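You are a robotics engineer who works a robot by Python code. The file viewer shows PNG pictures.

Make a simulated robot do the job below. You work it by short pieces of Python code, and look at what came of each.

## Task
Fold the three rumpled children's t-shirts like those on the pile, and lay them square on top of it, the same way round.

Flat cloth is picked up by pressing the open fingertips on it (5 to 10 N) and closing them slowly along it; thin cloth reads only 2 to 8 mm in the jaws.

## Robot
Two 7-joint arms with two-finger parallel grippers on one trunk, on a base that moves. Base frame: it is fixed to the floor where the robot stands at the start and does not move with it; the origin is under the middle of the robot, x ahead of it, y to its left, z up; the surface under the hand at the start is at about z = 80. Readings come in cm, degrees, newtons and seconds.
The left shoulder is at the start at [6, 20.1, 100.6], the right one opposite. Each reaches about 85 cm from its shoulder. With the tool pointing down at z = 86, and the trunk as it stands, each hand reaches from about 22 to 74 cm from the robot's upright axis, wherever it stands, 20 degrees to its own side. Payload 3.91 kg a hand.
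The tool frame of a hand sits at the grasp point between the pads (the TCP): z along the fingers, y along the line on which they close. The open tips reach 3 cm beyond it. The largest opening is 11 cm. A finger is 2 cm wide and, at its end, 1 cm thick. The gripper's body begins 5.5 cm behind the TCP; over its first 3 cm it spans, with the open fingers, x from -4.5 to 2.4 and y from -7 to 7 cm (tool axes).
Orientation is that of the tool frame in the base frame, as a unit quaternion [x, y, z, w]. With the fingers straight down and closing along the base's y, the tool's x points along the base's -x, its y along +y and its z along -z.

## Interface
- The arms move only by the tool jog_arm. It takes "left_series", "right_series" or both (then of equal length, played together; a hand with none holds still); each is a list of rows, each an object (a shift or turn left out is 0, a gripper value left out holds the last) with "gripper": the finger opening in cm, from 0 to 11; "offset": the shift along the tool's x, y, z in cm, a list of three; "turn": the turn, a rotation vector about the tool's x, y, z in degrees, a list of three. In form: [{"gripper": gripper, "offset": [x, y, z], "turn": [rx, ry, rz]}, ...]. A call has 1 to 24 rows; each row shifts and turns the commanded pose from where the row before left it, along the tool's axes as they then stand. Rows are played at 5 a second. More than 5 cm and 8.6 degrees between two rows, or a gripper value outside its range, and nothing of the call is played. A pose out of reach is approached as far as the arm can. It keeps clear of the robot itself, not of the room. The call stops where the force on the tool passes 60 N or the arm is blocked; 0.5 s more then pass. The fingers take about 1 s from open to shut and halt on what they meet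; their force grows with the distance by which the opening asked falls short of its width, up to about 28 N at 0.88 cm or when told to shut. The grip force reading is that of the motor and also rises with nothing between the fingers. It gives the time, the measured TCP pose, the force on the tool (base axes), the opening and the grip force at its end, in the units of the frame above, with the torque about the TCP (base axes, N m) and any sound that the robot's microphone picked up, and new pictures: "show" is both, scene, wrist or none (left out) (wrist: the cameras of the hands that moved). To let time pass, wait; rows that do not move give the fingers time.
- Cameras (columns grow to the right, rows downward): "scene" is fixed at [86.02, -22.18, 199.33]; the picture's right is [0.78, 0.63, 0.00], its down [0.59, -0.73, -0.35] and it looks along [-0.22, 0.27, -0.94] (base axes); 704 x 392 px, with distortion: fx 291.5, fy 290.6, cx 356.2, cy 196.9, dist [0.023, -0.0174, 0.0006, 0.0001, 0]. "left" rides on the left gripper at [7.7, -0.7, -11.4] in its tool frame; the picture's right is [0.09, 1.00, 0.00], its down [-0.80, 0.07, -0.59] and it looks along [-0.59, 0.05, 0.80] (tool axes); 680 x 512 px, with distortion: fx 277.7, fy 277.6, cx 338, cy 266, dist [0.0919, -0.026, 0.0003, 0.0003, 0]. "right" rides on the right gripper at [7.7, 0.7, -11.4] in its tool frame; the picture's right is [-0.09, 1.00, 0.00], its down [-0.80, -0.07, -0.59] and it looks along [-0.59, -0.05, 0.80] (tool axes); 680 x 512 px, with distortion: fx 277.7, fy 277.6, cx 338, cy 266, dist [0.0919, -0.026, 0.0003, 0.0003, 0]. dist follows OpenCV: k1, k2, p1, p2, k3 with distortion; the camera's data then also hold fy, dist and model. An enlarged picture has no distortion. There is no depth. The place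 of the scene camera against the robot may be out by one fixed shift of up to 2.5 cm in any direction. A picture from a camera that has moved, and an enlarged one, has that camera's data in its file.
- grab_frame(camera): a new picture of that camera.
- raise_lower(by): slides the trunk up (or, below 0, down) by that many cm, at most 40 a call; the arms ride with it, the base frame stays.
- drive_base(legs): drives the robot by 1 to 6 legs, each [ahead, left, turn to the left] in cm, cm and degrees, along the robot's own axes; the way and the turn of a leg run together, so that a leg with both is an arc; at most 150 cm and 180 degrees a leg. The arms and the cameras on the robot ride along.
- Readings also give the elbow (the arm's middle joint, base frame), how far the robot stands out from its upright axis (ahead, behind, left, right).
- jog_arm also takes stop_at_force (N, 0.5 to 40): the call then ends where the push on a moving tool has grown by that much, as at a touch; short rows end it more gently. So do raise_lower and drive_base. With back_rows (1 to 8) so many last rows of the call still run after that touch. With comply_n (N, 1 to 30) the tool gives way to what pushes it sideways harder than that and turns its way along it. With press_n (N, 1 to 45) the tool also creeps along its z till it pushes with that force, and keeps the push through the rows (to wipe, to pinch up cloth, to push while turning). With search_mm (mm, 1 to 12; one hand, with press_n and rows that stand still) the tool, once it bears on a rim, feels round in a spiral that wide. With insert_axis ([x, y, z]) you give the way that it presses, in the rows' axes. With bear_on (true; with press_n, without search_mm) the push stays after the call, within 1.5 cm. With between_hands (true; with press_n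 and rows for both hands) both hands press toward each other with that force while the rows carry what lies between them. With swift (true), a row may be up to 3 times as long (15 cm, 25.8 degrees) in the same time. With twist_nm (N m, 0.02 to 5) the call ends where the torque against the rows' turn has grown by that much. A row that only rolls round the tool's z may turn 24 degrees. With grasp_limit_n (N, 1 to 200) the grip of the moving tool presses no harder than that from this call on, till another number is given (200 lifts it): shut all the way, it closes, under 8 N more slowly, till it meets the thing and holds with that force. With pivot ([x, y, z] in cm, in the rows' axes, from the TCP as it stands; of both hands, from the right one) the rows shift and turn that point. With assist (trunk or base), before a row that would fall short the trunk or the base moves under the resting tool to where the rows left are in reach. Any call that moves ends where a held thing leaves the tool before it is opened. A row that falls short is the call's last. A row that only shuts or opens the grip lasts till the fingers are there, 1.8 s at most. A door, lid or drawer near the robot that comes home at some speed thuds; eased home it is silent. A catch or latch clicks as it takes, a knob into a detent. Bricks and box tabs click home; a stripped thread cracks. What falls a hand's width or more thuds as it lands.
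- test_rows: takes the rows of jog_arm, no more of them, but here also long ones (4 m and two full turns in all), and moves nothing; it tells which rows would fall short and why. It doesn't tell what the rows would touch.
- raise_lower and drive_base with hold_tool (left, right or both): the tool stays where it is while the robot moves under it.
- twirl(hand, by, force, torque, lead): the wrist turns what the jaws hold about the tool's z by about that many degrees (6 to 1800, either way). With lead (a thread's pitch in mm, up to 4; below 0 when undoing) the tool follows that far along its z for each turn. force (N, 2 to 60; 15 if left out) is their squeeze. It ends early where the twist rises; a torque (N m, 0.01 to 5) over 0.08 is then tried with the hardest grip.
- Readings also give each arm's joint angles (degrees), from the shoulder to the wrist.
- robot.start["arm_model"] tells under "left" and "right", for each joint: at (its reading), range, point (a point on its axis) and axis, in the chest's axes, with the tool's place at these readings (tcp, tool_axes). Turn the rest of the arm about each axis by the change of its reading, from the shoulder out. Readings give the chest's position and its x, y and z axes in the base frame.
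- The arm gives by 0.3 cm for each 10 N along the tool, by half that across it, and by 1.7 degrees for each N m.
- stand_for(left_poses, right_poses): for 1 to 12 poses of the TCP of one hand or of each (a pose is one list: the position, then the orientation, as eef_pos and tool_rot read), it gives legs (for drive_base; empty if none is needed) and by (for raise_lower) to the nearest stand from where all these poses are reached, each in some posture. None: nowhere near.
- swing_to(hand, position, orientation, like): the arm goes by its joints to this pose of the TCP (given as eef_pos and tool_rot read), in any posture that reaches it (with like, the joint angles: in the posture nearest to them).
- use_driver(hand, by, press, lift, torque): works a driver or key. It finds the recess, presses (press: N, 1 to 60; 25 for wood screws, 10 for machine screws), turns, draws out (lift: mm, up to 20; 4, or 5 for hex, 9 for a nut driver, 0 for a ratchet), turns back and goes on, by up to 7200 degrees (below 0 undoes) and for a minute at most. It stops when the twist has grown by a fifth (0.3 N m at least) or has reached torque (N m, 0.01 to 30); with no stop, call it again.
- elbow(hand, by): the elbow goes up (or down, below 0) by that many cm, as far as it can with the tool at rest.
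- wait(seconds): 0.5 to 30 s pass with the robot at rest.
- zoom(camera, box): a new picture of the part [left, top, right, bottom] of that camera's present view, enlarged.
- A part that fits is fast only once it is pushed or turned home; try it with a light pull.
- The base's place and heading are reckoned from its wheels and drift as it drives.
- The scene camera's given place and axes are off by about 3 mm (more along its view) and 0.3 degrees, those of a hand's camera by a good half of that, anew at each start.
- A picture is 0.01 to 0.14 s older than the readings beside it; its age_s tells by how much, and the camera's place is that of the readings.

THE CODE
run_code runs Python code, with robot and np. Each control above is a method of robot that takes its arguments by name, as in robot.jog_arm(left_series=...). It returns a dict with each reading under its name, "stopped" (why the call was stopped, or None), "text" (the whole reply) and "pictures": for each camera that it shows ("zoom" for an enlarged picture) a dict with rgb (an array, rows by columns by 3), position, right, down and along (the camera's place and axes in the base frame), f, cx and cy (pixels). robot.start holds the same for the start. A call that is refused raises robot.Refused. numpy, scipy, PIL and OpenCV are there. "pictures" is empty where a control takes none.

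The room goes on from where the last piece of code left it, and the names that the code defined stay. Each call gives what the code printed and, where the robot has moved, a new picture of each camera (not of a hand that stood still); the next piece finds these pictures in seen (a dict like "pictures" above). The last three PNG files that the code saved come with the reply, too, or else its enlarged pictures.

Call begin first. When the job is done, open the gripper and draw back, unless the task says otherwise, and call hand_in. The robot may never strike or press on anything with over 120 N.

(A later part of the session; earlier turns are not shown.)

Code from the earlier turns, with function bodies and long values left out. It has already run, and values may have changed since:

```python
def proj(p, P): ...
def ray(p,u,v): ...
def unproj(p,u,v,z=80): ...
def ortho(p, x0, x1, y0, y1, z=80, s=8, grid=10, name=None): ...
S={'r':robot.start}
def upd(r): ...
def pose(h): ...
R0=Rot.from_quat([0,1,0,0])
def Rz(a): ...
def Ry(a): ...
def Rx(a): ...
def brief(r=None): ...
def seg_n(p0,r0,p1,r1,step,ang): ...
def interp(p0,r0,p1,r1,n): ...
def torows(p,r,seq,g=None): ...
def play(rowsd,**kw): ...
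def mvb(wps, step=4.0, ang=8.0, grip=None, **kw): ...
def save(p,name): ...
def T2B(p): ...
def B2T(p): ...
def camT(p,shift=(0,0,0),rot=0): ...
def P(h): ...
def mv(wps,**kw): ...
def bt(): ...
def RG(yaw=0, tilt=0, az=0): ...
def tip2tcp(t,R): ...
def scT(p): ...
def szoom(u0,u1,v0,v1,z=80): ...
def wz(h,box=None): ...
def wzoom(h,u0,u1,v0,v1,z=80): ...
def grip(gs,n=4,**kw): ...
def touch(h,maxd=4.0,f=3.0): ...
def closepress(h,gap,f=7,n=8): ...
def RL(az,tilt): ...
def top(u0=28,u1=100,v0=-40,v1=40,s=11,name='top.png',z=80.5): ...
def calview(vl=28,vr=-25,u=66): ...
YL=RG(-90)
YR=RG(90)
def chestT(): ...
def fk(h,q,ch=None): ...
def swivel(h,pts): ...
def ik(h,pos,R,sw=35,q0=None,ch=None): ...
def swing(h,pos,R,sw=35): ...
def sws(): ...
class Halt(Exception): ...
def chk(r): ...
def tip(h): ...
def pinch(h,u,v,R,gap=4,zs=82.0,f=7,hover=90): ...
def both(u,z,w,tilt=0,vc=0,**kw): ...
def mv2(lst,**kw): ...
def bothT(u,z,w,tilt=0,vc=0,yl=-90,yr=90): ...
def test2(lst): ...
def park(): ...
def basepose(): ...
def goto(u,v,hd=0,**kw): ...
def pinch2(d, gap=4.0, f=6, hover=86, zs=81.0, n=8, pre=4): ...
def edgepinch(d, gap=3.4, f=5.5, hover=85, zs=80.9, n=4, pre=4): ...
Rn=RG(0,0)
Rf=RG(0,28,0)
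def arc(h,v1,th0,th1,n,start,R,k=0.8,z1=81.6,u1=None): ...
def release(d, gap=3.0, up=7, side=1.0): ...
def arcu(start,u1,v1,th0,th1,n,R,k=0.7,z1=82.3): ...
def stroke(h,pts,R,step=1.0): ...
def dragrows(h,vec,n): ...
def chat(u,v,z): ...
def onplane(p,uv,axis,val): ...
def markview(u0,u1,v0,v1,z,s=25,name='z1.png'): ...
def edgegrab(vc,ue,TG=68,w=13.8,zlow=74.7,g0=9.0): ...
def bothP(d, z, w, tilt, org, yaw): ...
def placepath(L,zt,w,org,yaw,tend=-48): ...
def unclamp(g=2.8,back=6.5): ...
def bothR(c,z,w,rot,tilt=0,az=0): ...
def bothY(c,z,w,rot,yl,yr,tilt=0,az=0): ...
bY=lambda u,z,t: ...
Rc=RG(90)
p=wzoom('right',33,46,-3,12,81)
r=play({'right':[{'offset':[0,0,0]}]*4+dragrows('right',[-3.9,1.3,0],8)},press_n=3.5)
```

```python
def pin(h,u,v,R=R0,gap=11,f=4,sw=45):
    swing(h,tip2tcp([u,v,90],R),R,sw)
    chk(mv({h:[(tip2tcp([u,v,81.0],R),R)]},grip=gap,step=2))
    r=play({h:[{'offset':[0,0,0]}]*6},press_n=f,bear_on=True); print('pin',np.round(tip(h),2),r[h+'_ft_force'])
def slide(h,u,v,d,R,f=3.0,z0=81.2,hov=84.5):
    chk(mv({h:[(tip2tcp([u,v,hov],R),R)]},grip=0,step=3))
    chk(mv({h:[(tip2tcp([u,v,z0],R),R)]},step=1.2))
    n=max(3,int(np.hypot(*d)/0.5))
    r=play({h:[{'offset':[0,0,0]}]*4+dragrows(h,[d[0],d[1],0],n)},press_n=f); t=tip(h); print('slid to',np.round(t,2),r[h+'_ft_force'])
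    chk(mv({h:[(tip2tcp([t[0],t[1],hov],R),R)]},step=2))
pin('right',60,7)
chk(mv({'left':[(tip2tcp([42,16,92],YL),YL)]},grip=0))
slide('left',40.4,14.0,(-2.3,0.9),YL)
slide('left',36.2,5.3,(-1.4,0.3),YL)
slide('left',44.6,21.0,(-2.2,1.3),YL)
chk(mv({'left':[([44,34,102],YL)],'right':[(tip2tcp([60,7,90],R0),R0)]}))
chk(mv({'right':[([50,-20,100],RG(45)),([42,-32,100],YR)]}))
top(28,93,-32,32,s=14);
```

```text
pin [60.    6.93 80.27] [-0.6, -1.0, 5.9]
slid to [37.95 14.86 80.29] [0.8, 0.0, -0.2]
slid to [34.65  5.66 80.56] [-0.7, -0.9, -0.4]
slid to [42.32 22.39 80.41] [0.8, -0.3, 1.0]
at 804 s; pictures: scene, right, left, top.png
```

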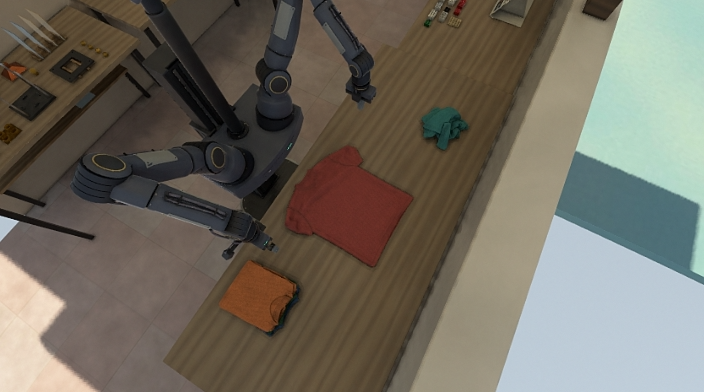

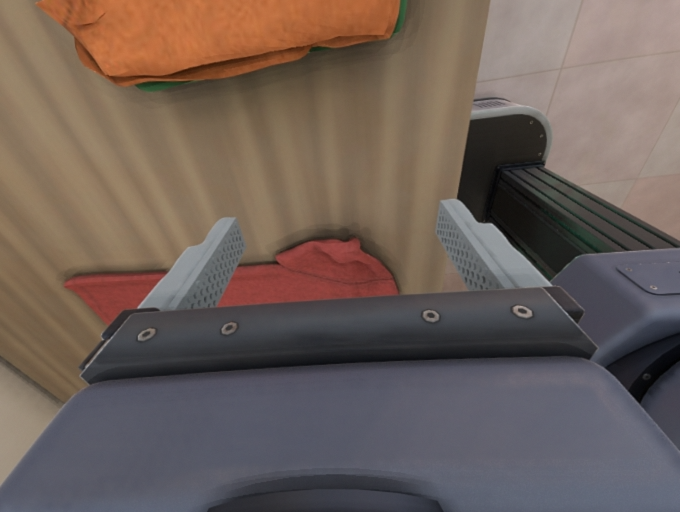

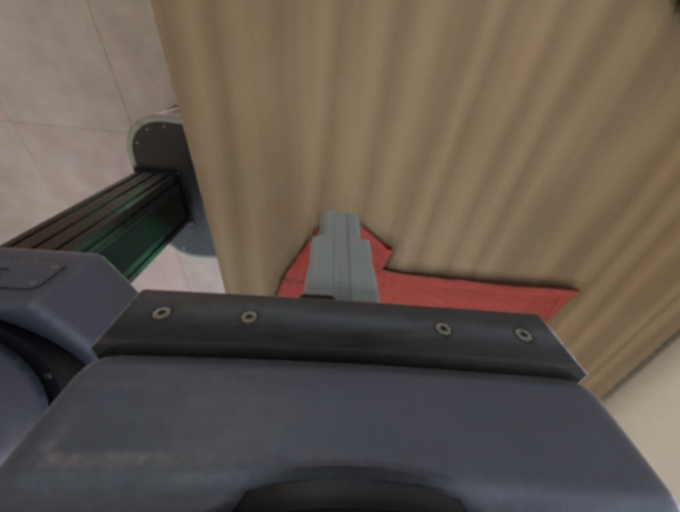

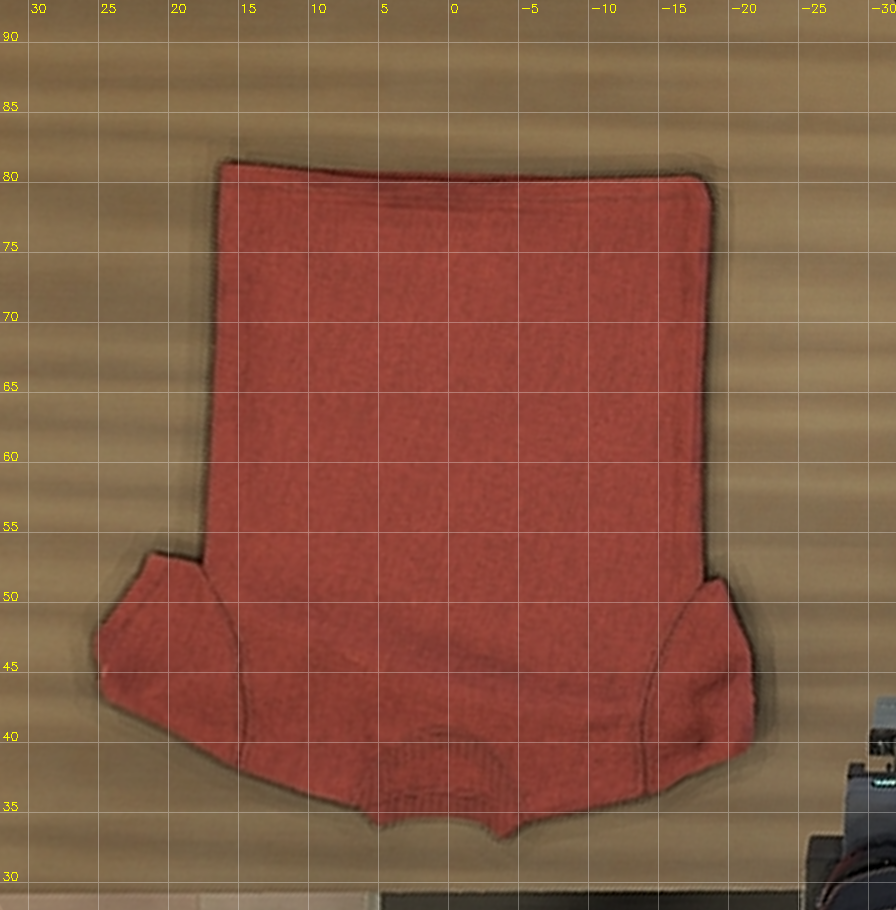

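```python
pin('left',58,2)
Ra=RG(100,12,100)
chk(mv({'right':[(tip2tcp([40.5,-22,88],Ra),Ra)]},grip=3.0))
p=wzoom('right',36,48,-25,-15,82); ortho(p,35,49,-27,-13,z=82,s=45,grid=2,name='z1.png')
```

```text
pin [57.89  2.39 80.3 ] [-0.7, 0.0, 4.0]
at 811 s; pictures: scene, right, left, z1.png
```

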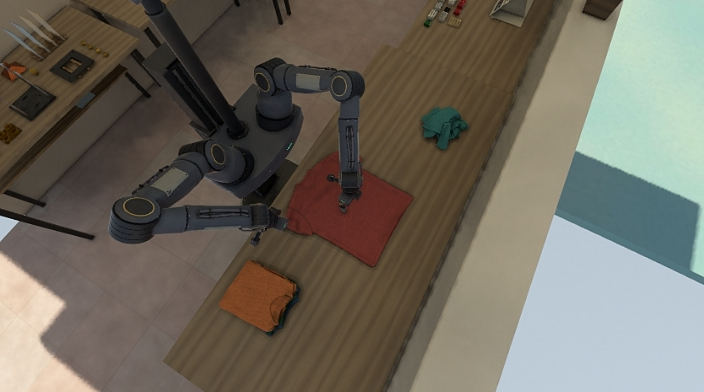

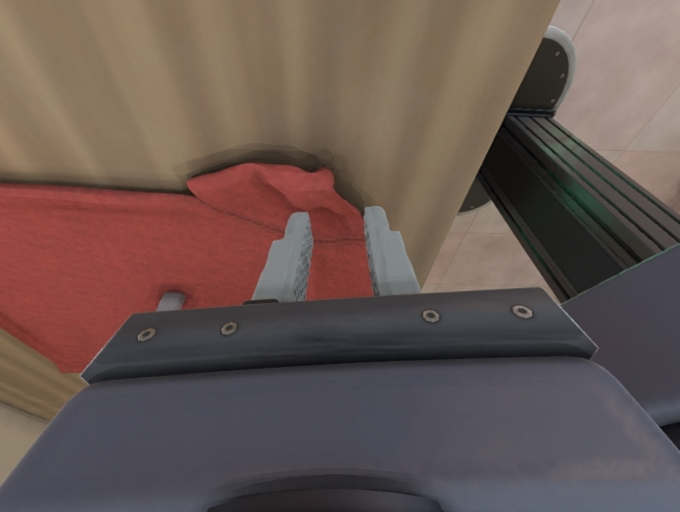

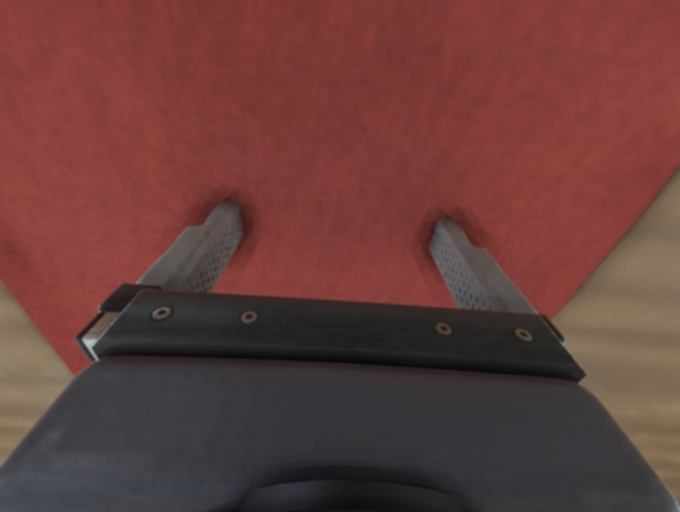

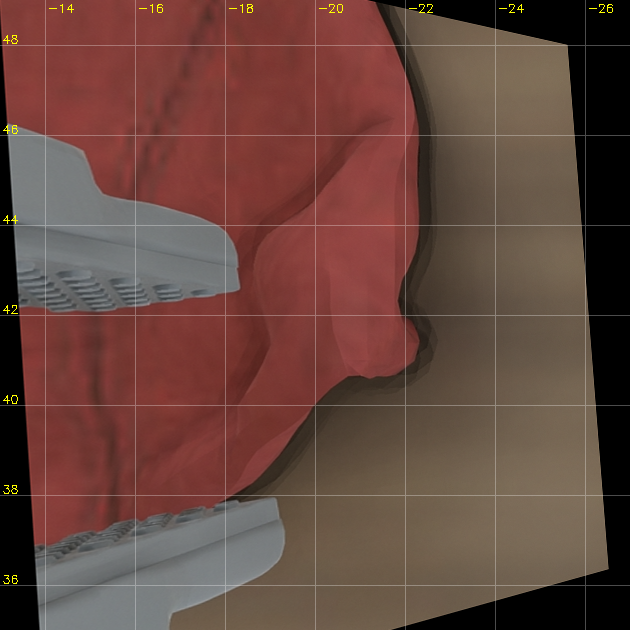

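```python
chk(mv({'right':[(tip2tcp([41.3,-21.5,84],Ra),Ra),(tip2tcp([41.3,-21.4,81.0],Ra),Ra)]},step=1.2))
play({'right':[{'gripper':float(g)} for g in (1.5,0,0)]}); bt()
Rb=RG(110,42,-70)
chk(mv({'right':[(tip2tcp([41.3,-21.7,83.5],RG(105)),RG(105)),(tip2tcp([42,-21.8,85],Rb),Rb)]},step=1.2,ang=6)); bt()
save(wz('right',[190,60,490,300])['rgb'][::-1,::-1],'z1.png')
save(szoom(34,56,-30,-12,83),'z2.png')
```

```text
left [57.9  2.4 83.3] F [-0.1, -1.0, 3.5] gap 11.03 gf 0.0 J [-4, 71, 21, 83, -57, 49, 58]
right [ 41.4 -21.8  83.8] F [0.6, -0.3, 0.3] gap 0.3 gf 28.6 J [44, 49, 30, 124, -75, 32, -50]
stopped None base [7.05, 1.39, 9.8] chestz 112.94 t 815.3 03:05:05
left [57.9  2.4 83.3] F [-0.8, -2.1, 4.2] gap 11.03 gf 0.1 J [-4, 71, 21, 83, -57, 49, 58]
right [ 41.3 -19.8  87.3] F [-0.9, -0.1, -0.8] gap 0.28 gf 28.2 J [-2, 64, 19, 129, -96, 79, 2]
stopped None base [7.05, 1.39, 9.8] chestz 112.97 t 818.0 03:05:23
at 818 s; pictures: scene, right, z1.png, z2.png
```

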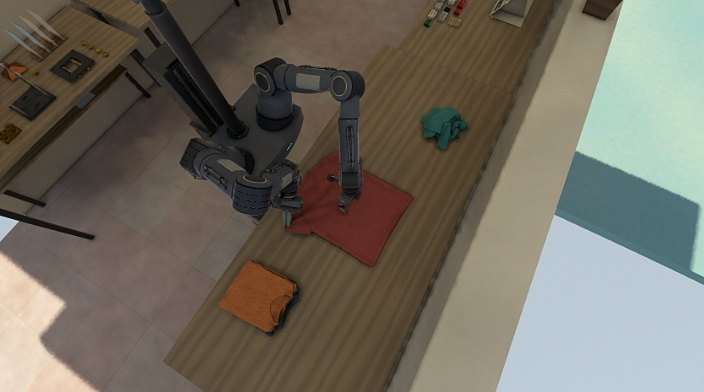

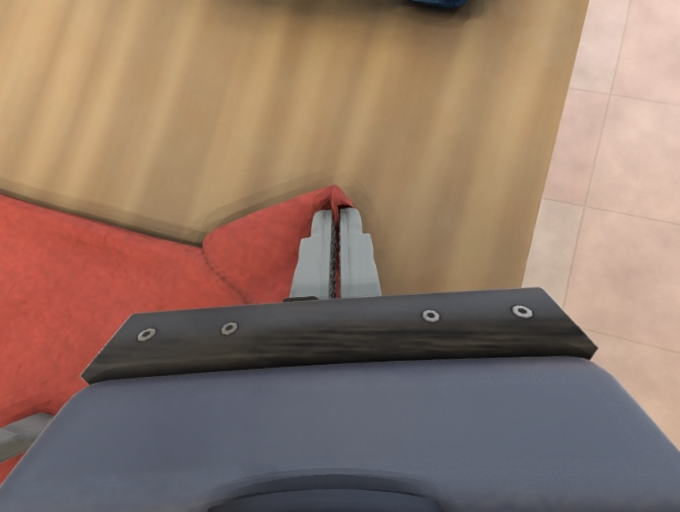

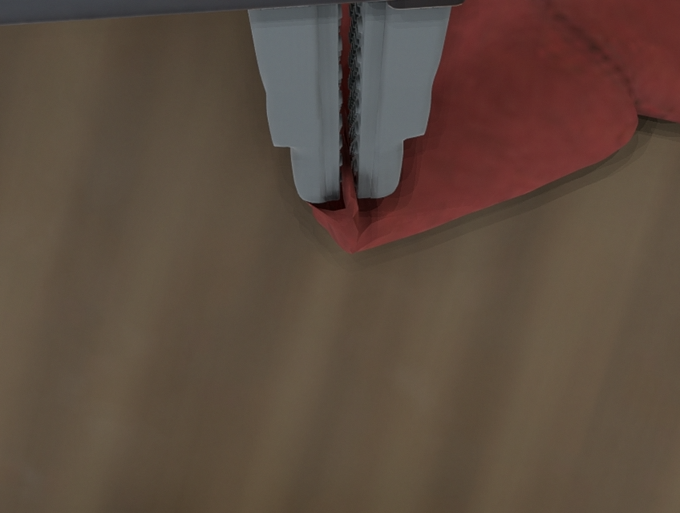

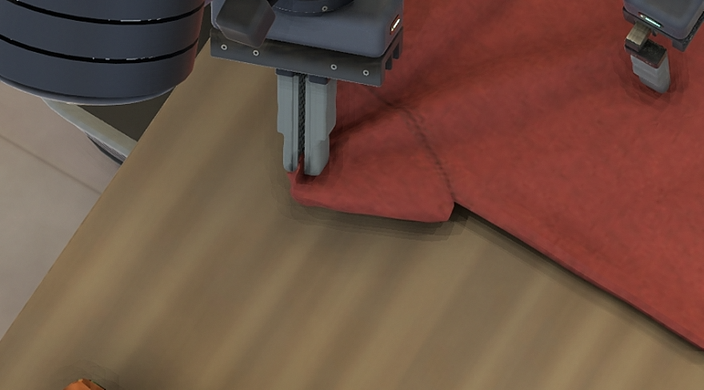

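```python
Rb2=RG(110,25,-70)
chk(mv({'right':[(tip2tcp([42,-22.3,81.2],Rb2),Rb2)]},step=1.2,ang=6))
grip({'right':3},2)
chk(mv({'right':[(tip2tcp([42,-22,89],YR),YR),([42,-32,100],YR)],'left':[(tip2tcp([58,2,90],R0),R0),([46,30,100],R0)]}))
top(28,93,-32,32,s=14);
```

```text
at 824 s; pictures: scene, right, left, top.png
```

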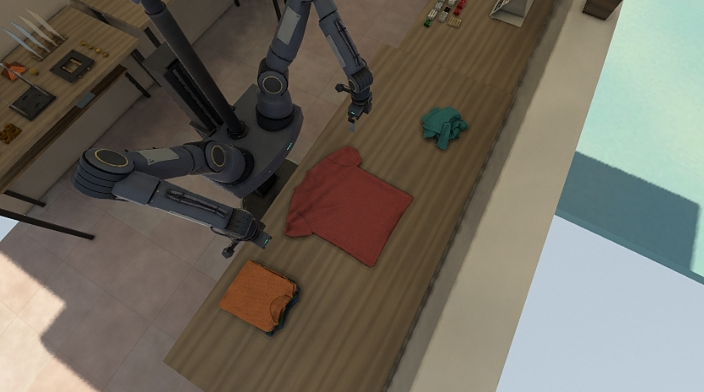

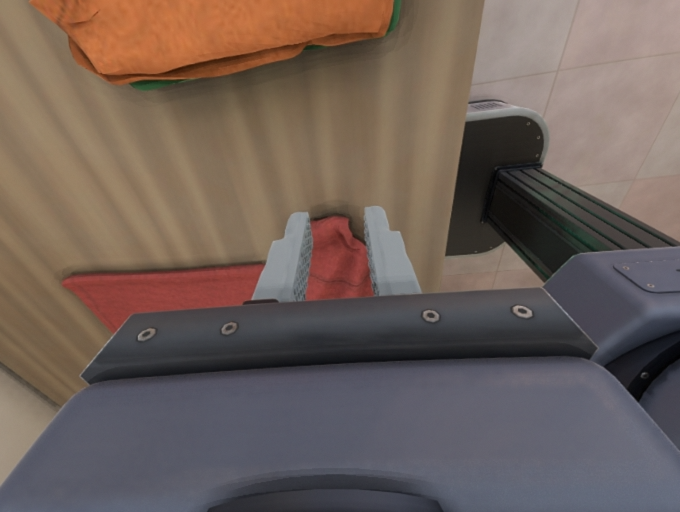

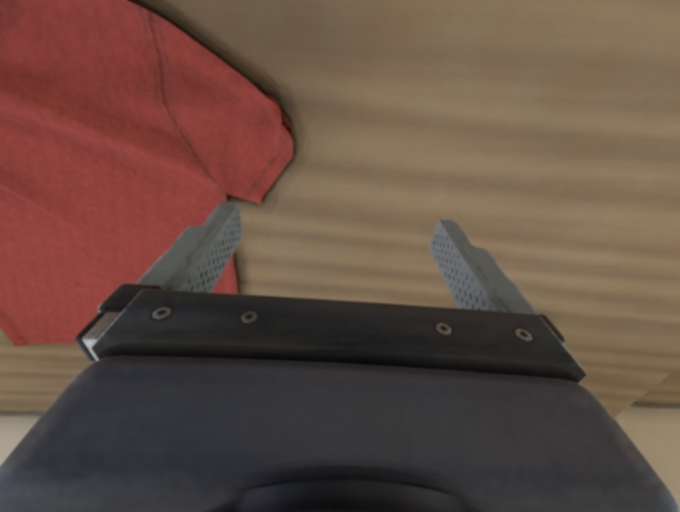

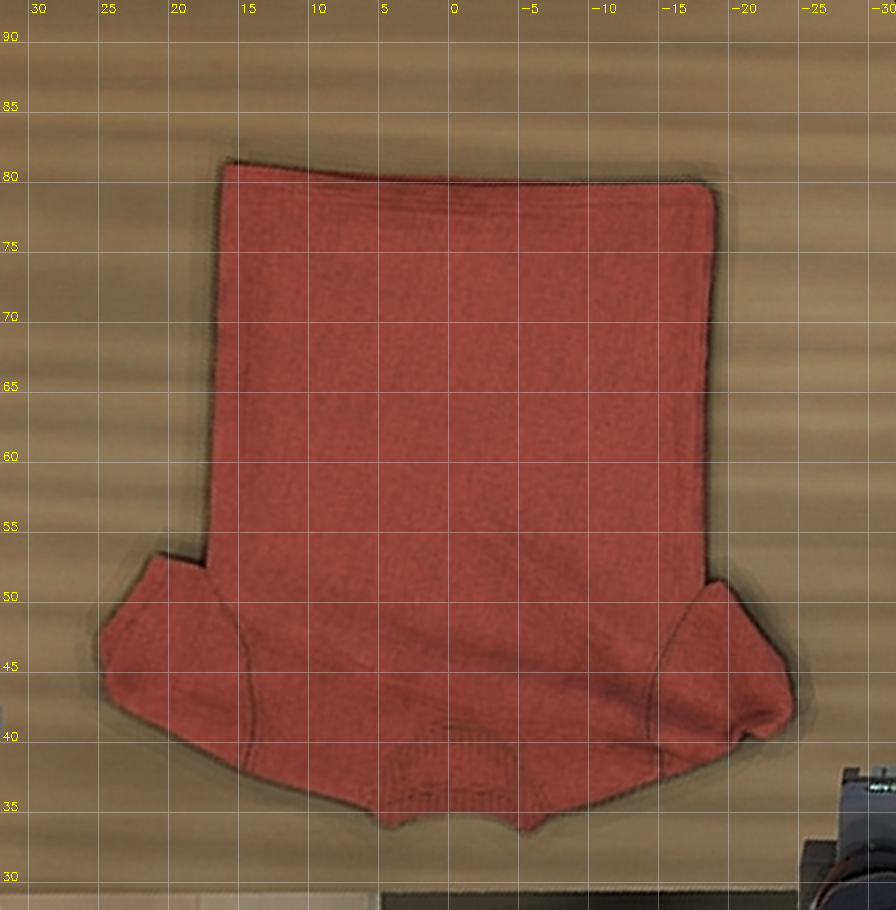

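```python
goto(13.7,0)
mv({'left':[(None,None)],'right':[(None,None)]},grip=3.8)
swing('right',tip2tcp([45,-24,90],Rn),Rn,35); swing('left',tip2tcp([78,-16,90],Rf),Rf,45); bt()
pr=wzoom('right',39,53,-28,-17,80.8); a=ortho(pr,39,53,-29,-15,z=80.8,s=35,grid=2)
pl=wzoom('left',73,83,-22,-12,80.8); b=ortho(pl,71,85,-23,-9,z=80.8,s=35,grid=2); save(np.hstack([b,a]),'z1.png')
```

```text
base [14.29 -0.1   0.2 ]
left [ 76.6 -15.9  92.5] F [-0.2, 1.1, -0.4] gap 3.8 gf 0.0 J [-25, 83, 26, 49, -75, 56, 69]
right [ 45.1 -24.   92.9] F [-0.6, 0.2, -0.3] gap 3.76 gf 0.1 J [36, 27, 31, 135, -64, 38, 50]
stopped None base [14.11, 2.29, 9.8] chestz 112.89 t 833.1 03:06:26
at 833 s; pictures: scene, right, left, z1.png
```

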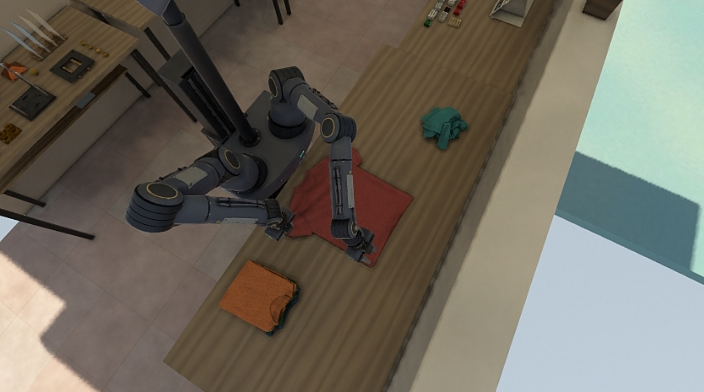

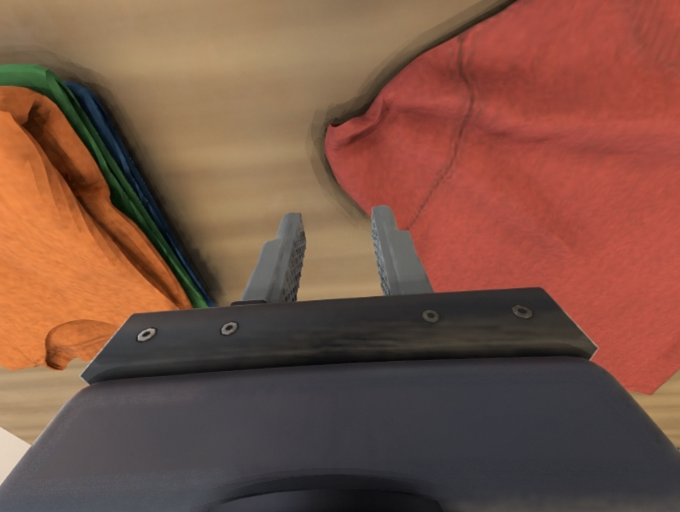

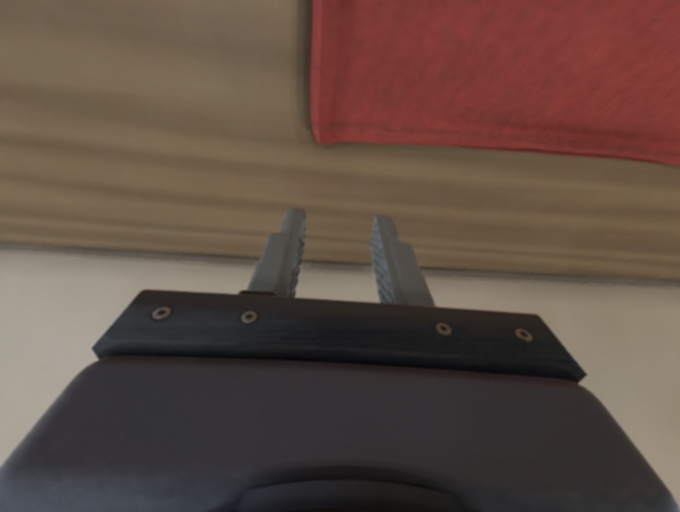

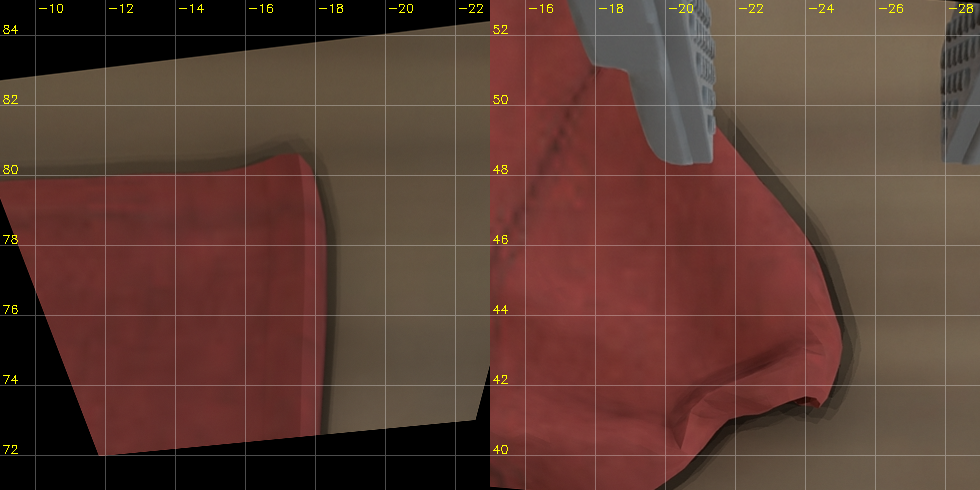

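```python
def sidefold(sg,sl,hem,vfn,vff,z1=81.6):
    near,far=('left','right') if sg>0 else ('right','left')
    edgepinch({near:(sl[0],sl[1],Rn,(0,sg)),far:(hem[0],hem[1],Rf,(0,sg))},gap=3.8)
    st={h:tip(h) for h in (near,far)}
    e1=2*vfn-sl[1]+0.5*sg; e2=2*vff-hem[1]+0.5*sg
    chk(mv({near:arc(near,e1,0,90,8,st[near],Rn,z1=z1,u1=sl[0]),far:arc(far,e2,0,90,8,st[far],Rf,k=0.9,z1=81.7,u1=hem[0]+0.3)})); bt()
    if min(S['r']['left_finger_gap'],S['r']['right_finger_gap'])<0.1: raise Halt('empty hand')
    chk(mv({near:arc(near,e1,90,180,8,st[near],Rn,z1=z1,u1=sl[0]),far:arc(far,e2,90,180,8,st[far],Rf,k=0.9,z1=81.7,u1=hem[0]+0.3)}))
    release({near:(0,-sg),far:(0,-sg)})
    chk(mv({near:[([48,10*sg,98],Rn),([44,30*sg,102],Rn)],far:[([68,-10*sg,98],Rf),([48,-32*sg,102],Rn)]}))
sidefold(-1,(44.3,-22.0),(78.0,-15.8),-10.4,-10.4)
top(28,93,-32,32,s=14); save(szoom(33,58,-14,12),'z1.png')
```

```text
right tip [ 44.16 -22.24  80.28] gap 0.41 gf 17.2 F [0.6, -1.3, 6.6]
left tip [ 78.78 -15.97  80.66] gap 0.29 gf 18.2 F [0.5, -1.0, 4.6]
left [ 77.1 -10.7  88.3] F [0.0, 0.0, -0.6] gap 0.29 gf 18.2 J [-20, 81, 20, 58, -76, 48, 73]
right [ 44.5 -10.6  93.2] F [-0.3, 0.2, 0.6] gap 0.37 gf 28.3 J [10, 40, 35, 133, -68, 44, 84]
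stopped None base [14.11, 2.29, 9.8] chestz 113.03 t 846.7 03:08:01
at 856 s; pictures: scene, right, left, top.png, z1.png
```

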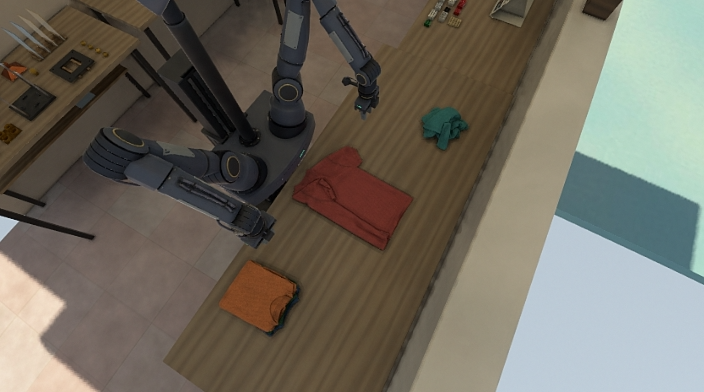

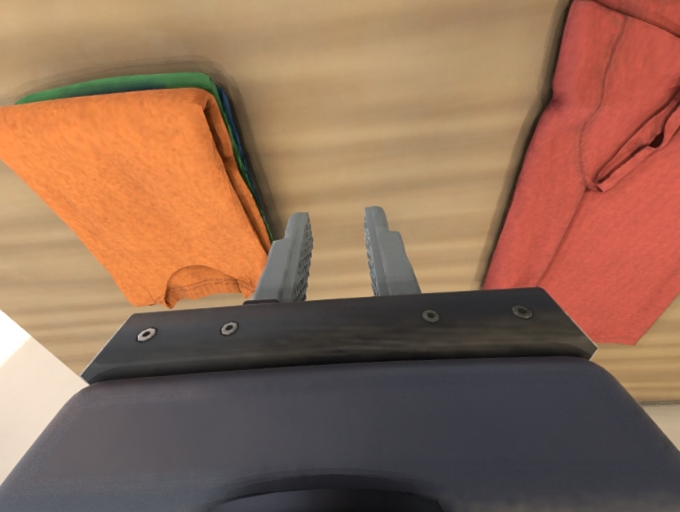

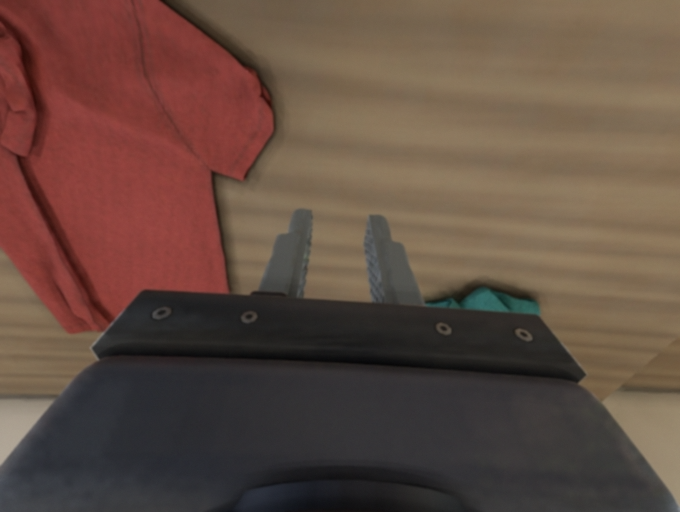

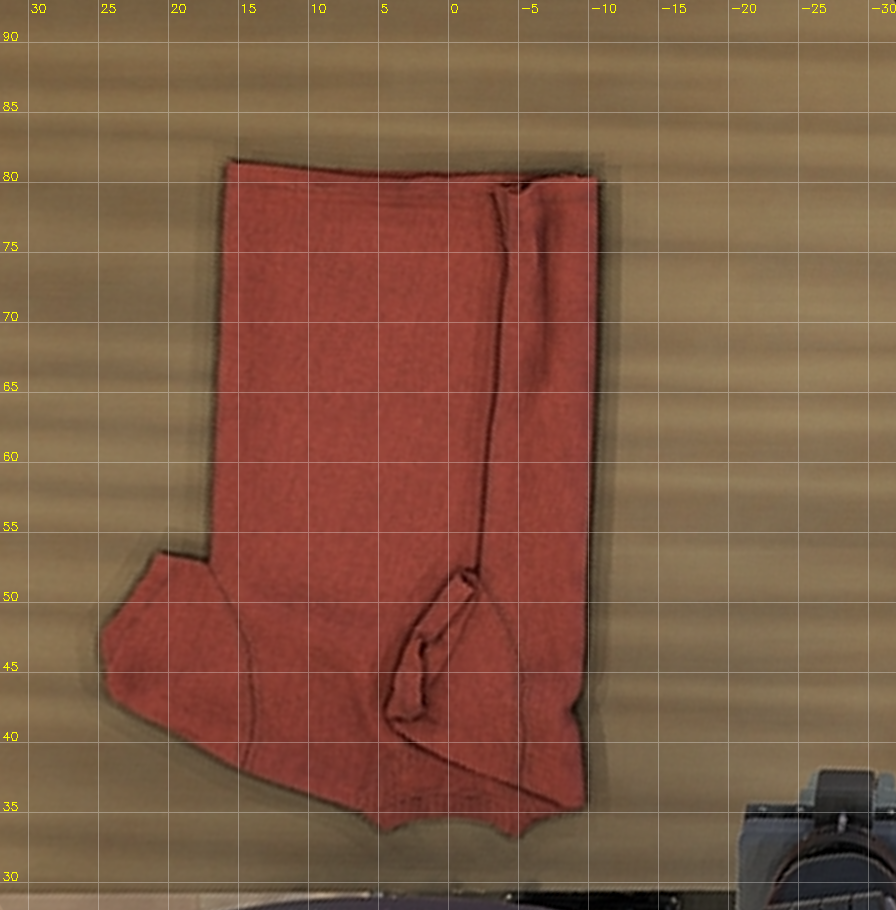

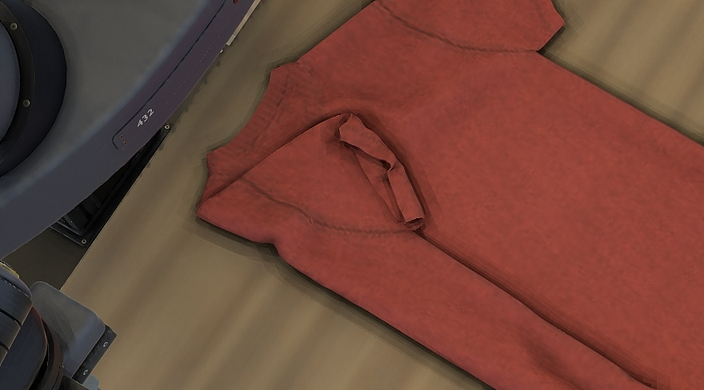

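```python
Rp=RG(90,25,90); Rb=RG(-115,25,-115)
swing('right',tip2tcp([45,-7,90],Rp),Rp,45)
chk(mv({'right':[(tip2tcp([45,-6.5,81.8],Rp),Rp)]},grip=7,step=2))
r=play({'right':[{'offset':[0,0,0]}]*6},press_n=4,bear_on=True); print('pin',np.round(tip('right'),2),r['right_ft_force'])
swing('left',tip2tcp([46,8,90],Rb),Rb,45)
chk(mv({'left':[(tip2tcp([44,0,86],Rb),Rb)]},grip=0,step=2))
stroke('left',[[43.6,-0.6,81.4]],Rb); bt()
stroke('left',[[46.3,5.5,81.2],[47.2,7.5,81.1],[47.2,7.5,86]],Rb)
save(szoom(33,58,-14,12),'z1.png')
```

```text
pin [45.13 -6.28 81.23] [-0.4, 0.0, -0.2]
left [44.   0.5 83.9] F [0.1, 0.1, 0.3] gap 0.0 gf 20.5 J [0, 61, 17, 122, -51, 13, -53]
right [45.1 -7.3 83.6] F [0.1, -0.5, 3.0] gap 6.97 gf 0.1 J [22, 59, 24, 131, -113, 17, 15]
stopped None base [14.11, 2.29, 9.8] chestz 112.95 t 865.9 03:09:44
at 869 s; pictures: scene, right, left, z1.png
```

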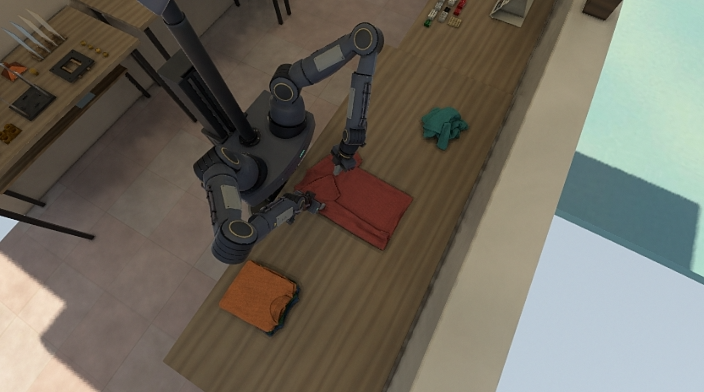

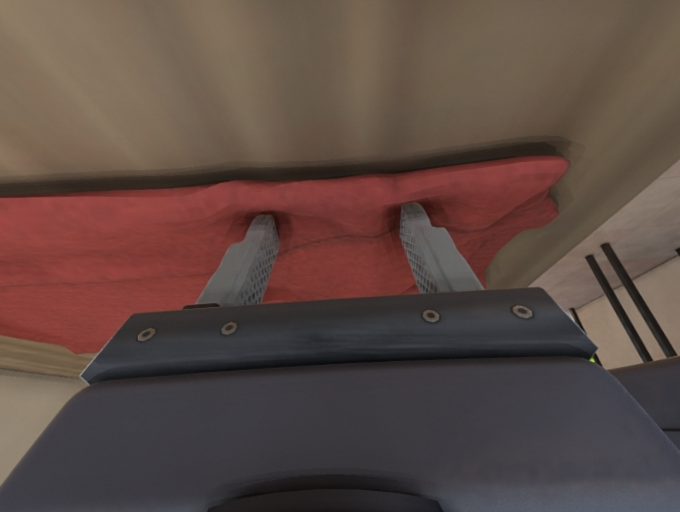

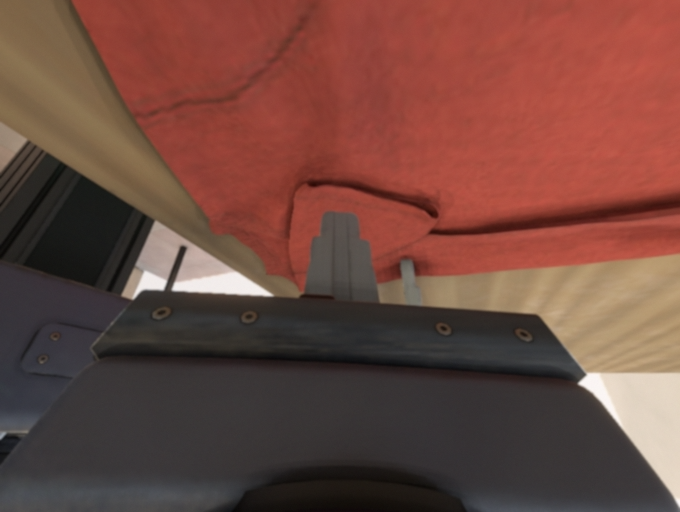

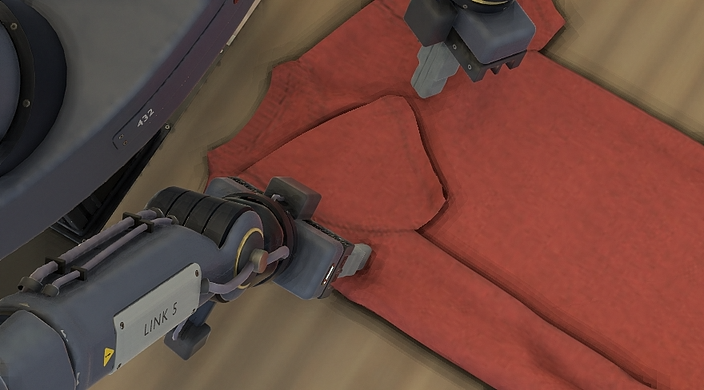

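```python
chk(mv({'right':[(tip2tcp([45,-7,90],Rp),Rp),([46,-28,100],RG(45))],'left':[(tip2tcp([47,12,92],Rb),Rb),([46,30,100],RG(-50))]},grip=3.8))
top(28,93,-32,32,s=14)
swing('left',tip2tcp([46,24,90],Rn),Rn,35); swing('right',tip2tcp([79,14,90],Rf),Rf,45); bt()
pr=wzoom('right',74,84,10,20,80.8); a=ortho(pr,72,86,8,22,z=80.8,s=35,grid=2)
pl=wzoom('left',40,54,18,28,80.8); b=ortho(pl,40,54,16,30,z=80.8,s=35,grid=2); save(np.hstack([b,a]),'z1.png')
```

```text
left [46.1 24.  93. ] F [0.1, 0.3, -1.1] gap 3.82 gf 0.0 J [35, 29, 33, 132, -64, 40, 50]
right [77.7 14.1 92.6] F [0.0, 0.3, -0.3] gap 3.77 gf 0.1 J [-22, 81, 27, 52, -76, 56, 68]
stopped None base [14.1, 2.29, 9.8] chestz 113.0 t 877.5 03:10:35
at 878 s; pictures: scene, right, left, top.png, z1.png
```

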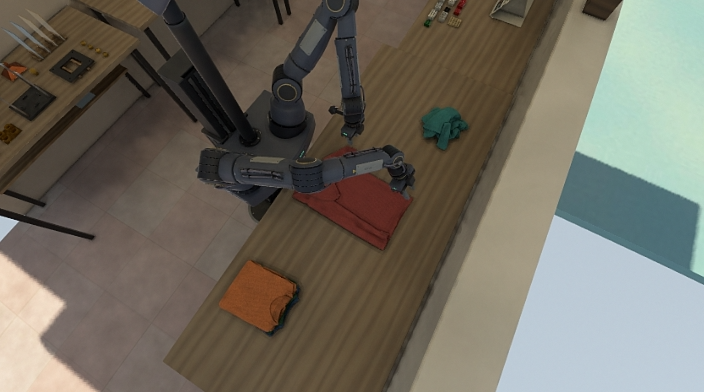

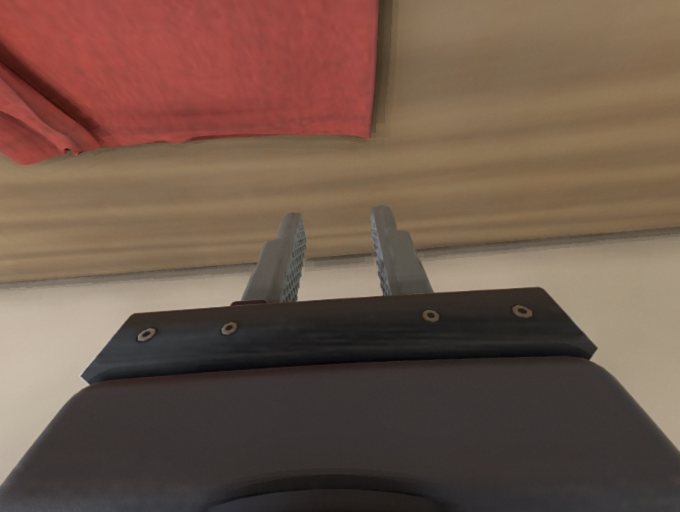

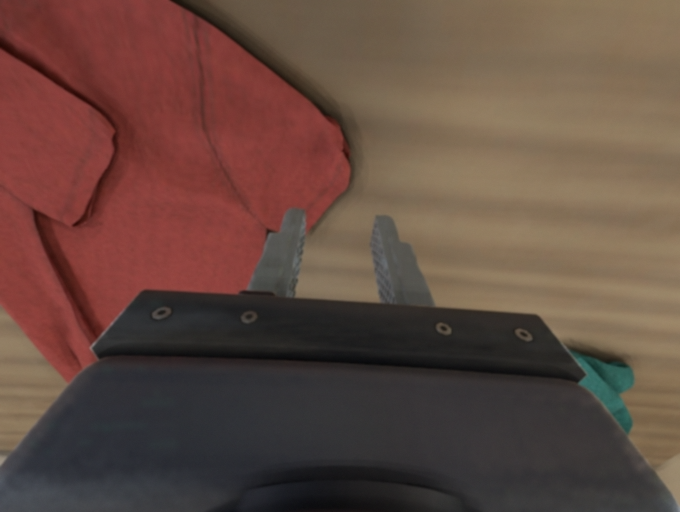

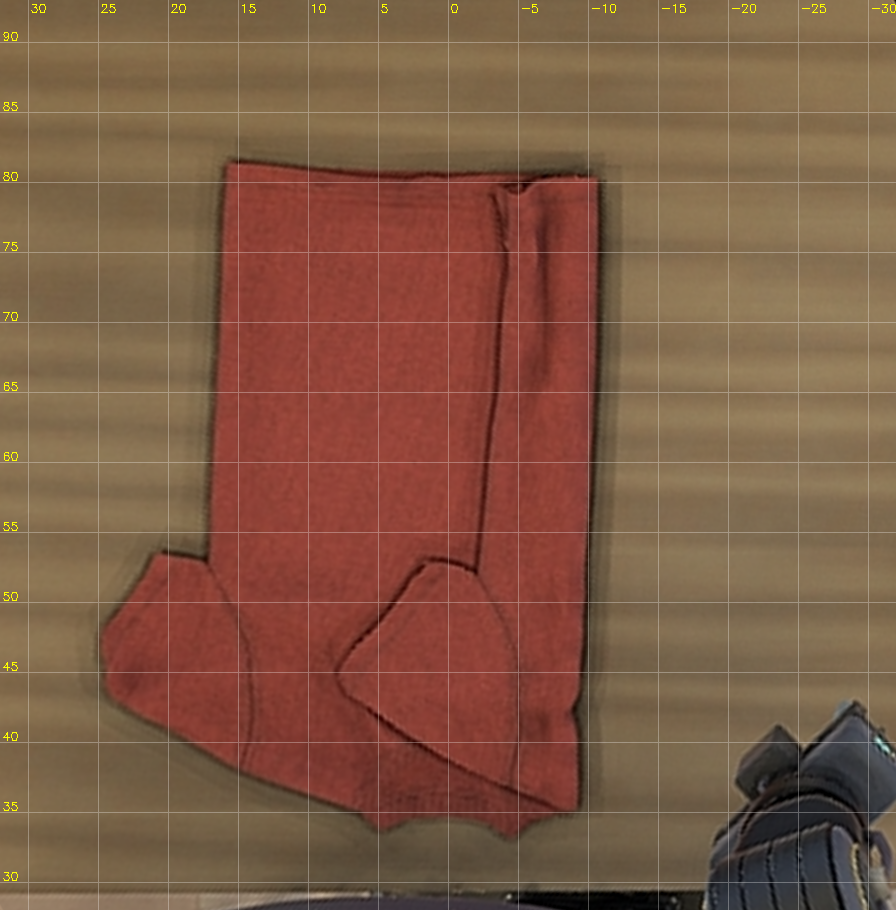

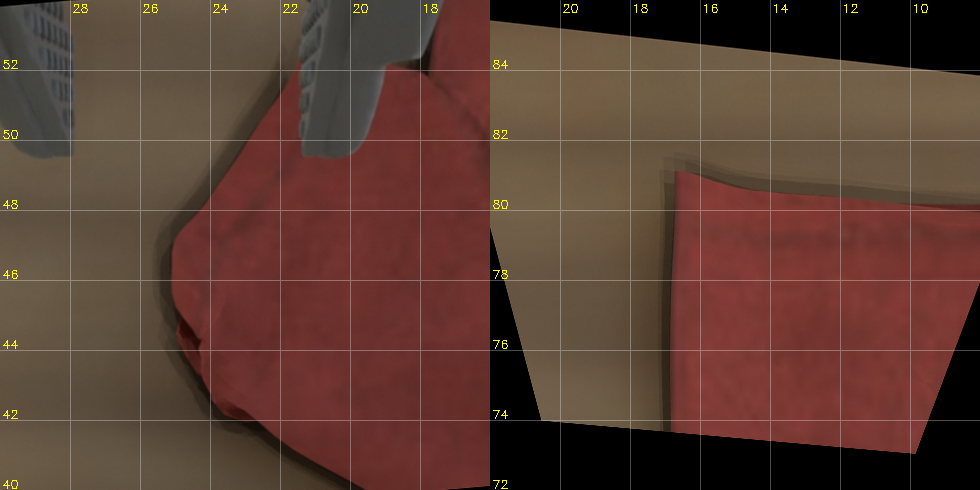

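```python
sidefold(1,(45.0,22.1),(78.8,14.2),9.7,9.2,z1=82.2)
top(28,93,-32,32,s=14); save(szoom(33,58,-14,12),'z1.png')
```

```text
left tip [44.86 22.34 80.29] gap 0.4 gf 20.2 F [-0.3, 1.5, 6.1]
right tip [79.32 14.55 80.67] gap 0.3 gf 27.9 F [-0.4, 1.6, 5.2]
left [44.7 10.  94.1] F [0.4, 0.5, 0.8] gap 0.4 gf 19.9 J [10, 41, 38, 132, -66, 48, 83]
right [77.7  9.5 88. ] F [-1.2, -0.9, -0.9] gap 0.3 gf 27.5 J [-16, 81, 24, 58, -80, 50, 72]
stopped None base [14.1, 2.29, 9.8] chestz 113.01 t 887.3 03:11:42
at 896 s; pictures: scene, right, left, top.png, z1.png
```

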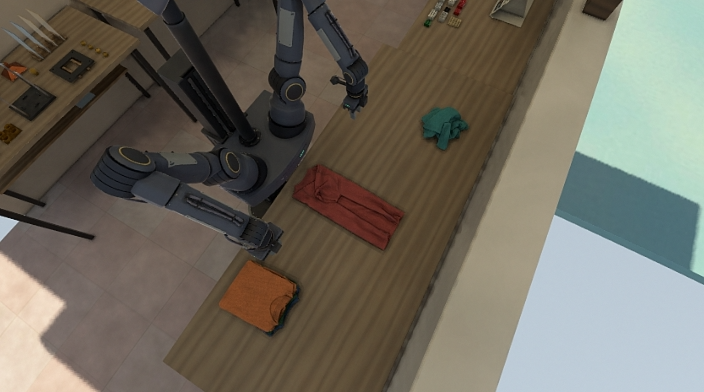

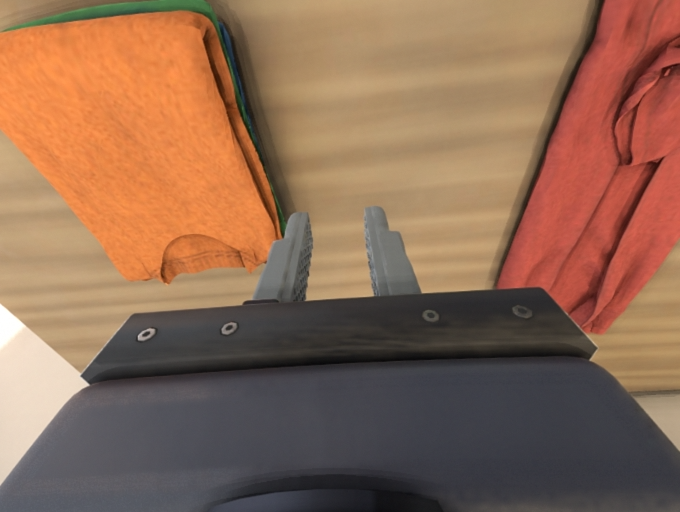

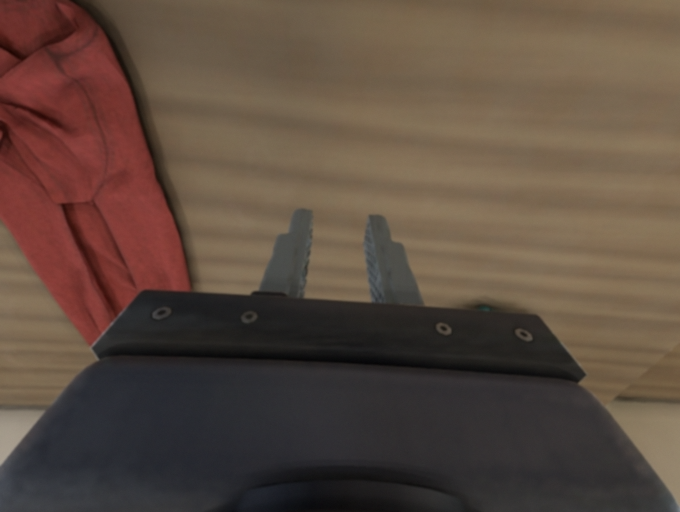

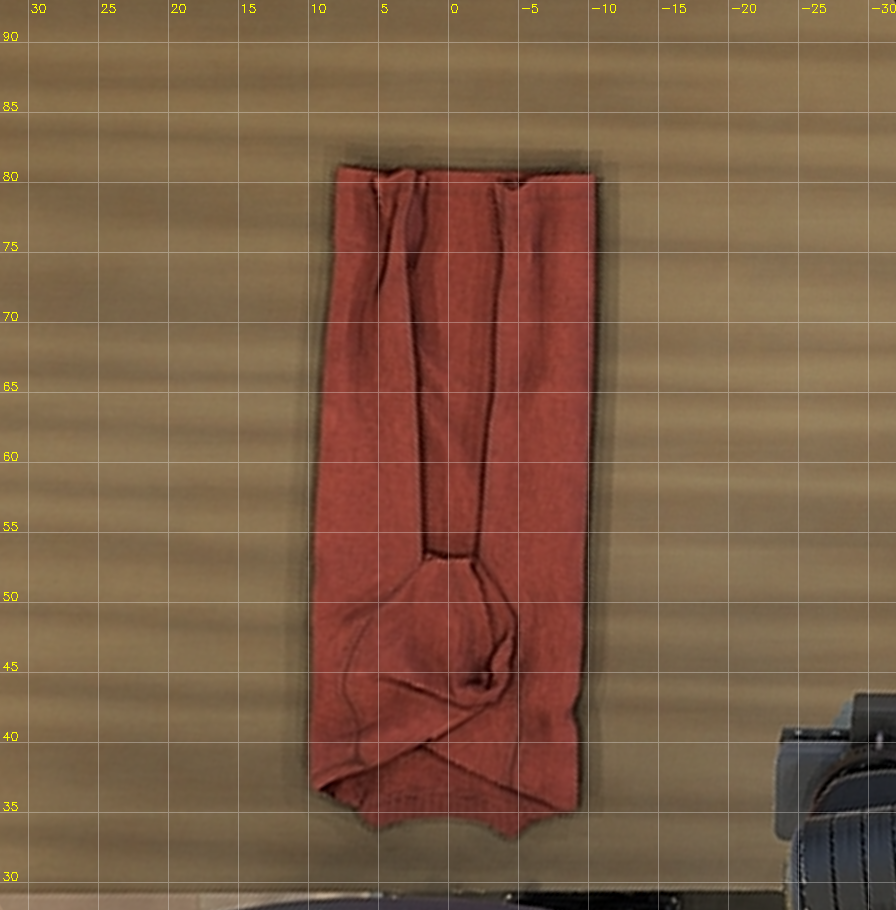

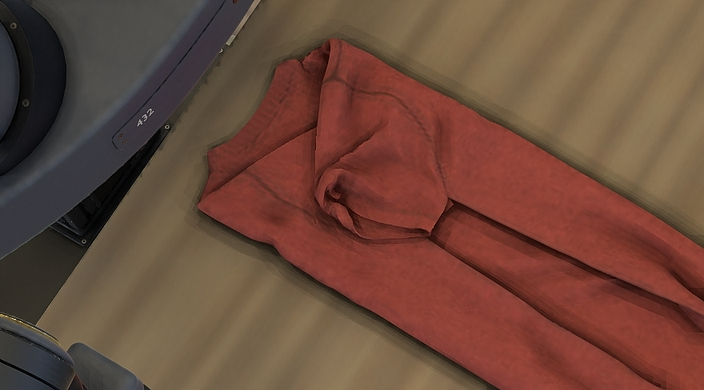

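```python
Rp=RG(-90,25,-90); Rb=RG(95,25,95)
swing('left',tip2tcp([45,8,90],Rp),Rp,45)
chk(mv({'left':[(tip2tcp([45,7.3,81.6],Rp),Rp)]},grip=7,step=2))
r=play({'left':[{'offset':[0,0,0]}]*8},press_n=4,bear_on=True); print('pin',np.round(tip('left'),2),r['left_ft_force'])
swing('right',tip2tcp([45,-8,90],Rb),Rb,45)
chk(mv({'right':[(tip2tcp([44.5,1.5,86],Rb),Rb)]},grip=0,step=2))
stroke('right',[[44.3,1.8,81.8]],Rb); bt()
stroke('right',[[44.5,-4,81.7],[44.7,-7.5,81.6],[44.7,-7.5,86]],Rb)
chk(mv({'left':[(tip2tcp([45,8,90],Rp),Rp),([46,30,100],RG(-45))],'right':[(tip2tcp([50,-8,93],Rb),Rb),([60,-8,98],RG(30,10))]}))
swing('right',tip2tcp([76,2,90],RG(0,15)),RG(0,15),45)
save(wz('right',[170,40,510,290])['rgb'][::-1,::-1],'z1.png'); save(szoom(33,58,-14,12),'z2.png')
```

```text
pin [44.89  7.09 80.97] [-0.5, 0.8, 1.9]
left [44.9  8.4 83.6] F [1.0, -0.3, 2.8] gap 6.99 gf 0.2 J [22, 58, 22, 131, -111, 14, 11]
right [44.4  0.2 84.7] F [-0.4, 0.5, 1.1] gap 0.0 gf 21.7 J [-23, 58, -6, 127, -64, -12, -10]
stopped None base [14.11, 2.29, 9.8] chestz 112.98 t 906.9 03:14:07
at 917 s; pictures: scene, right, left, z1.png, z2.png
```

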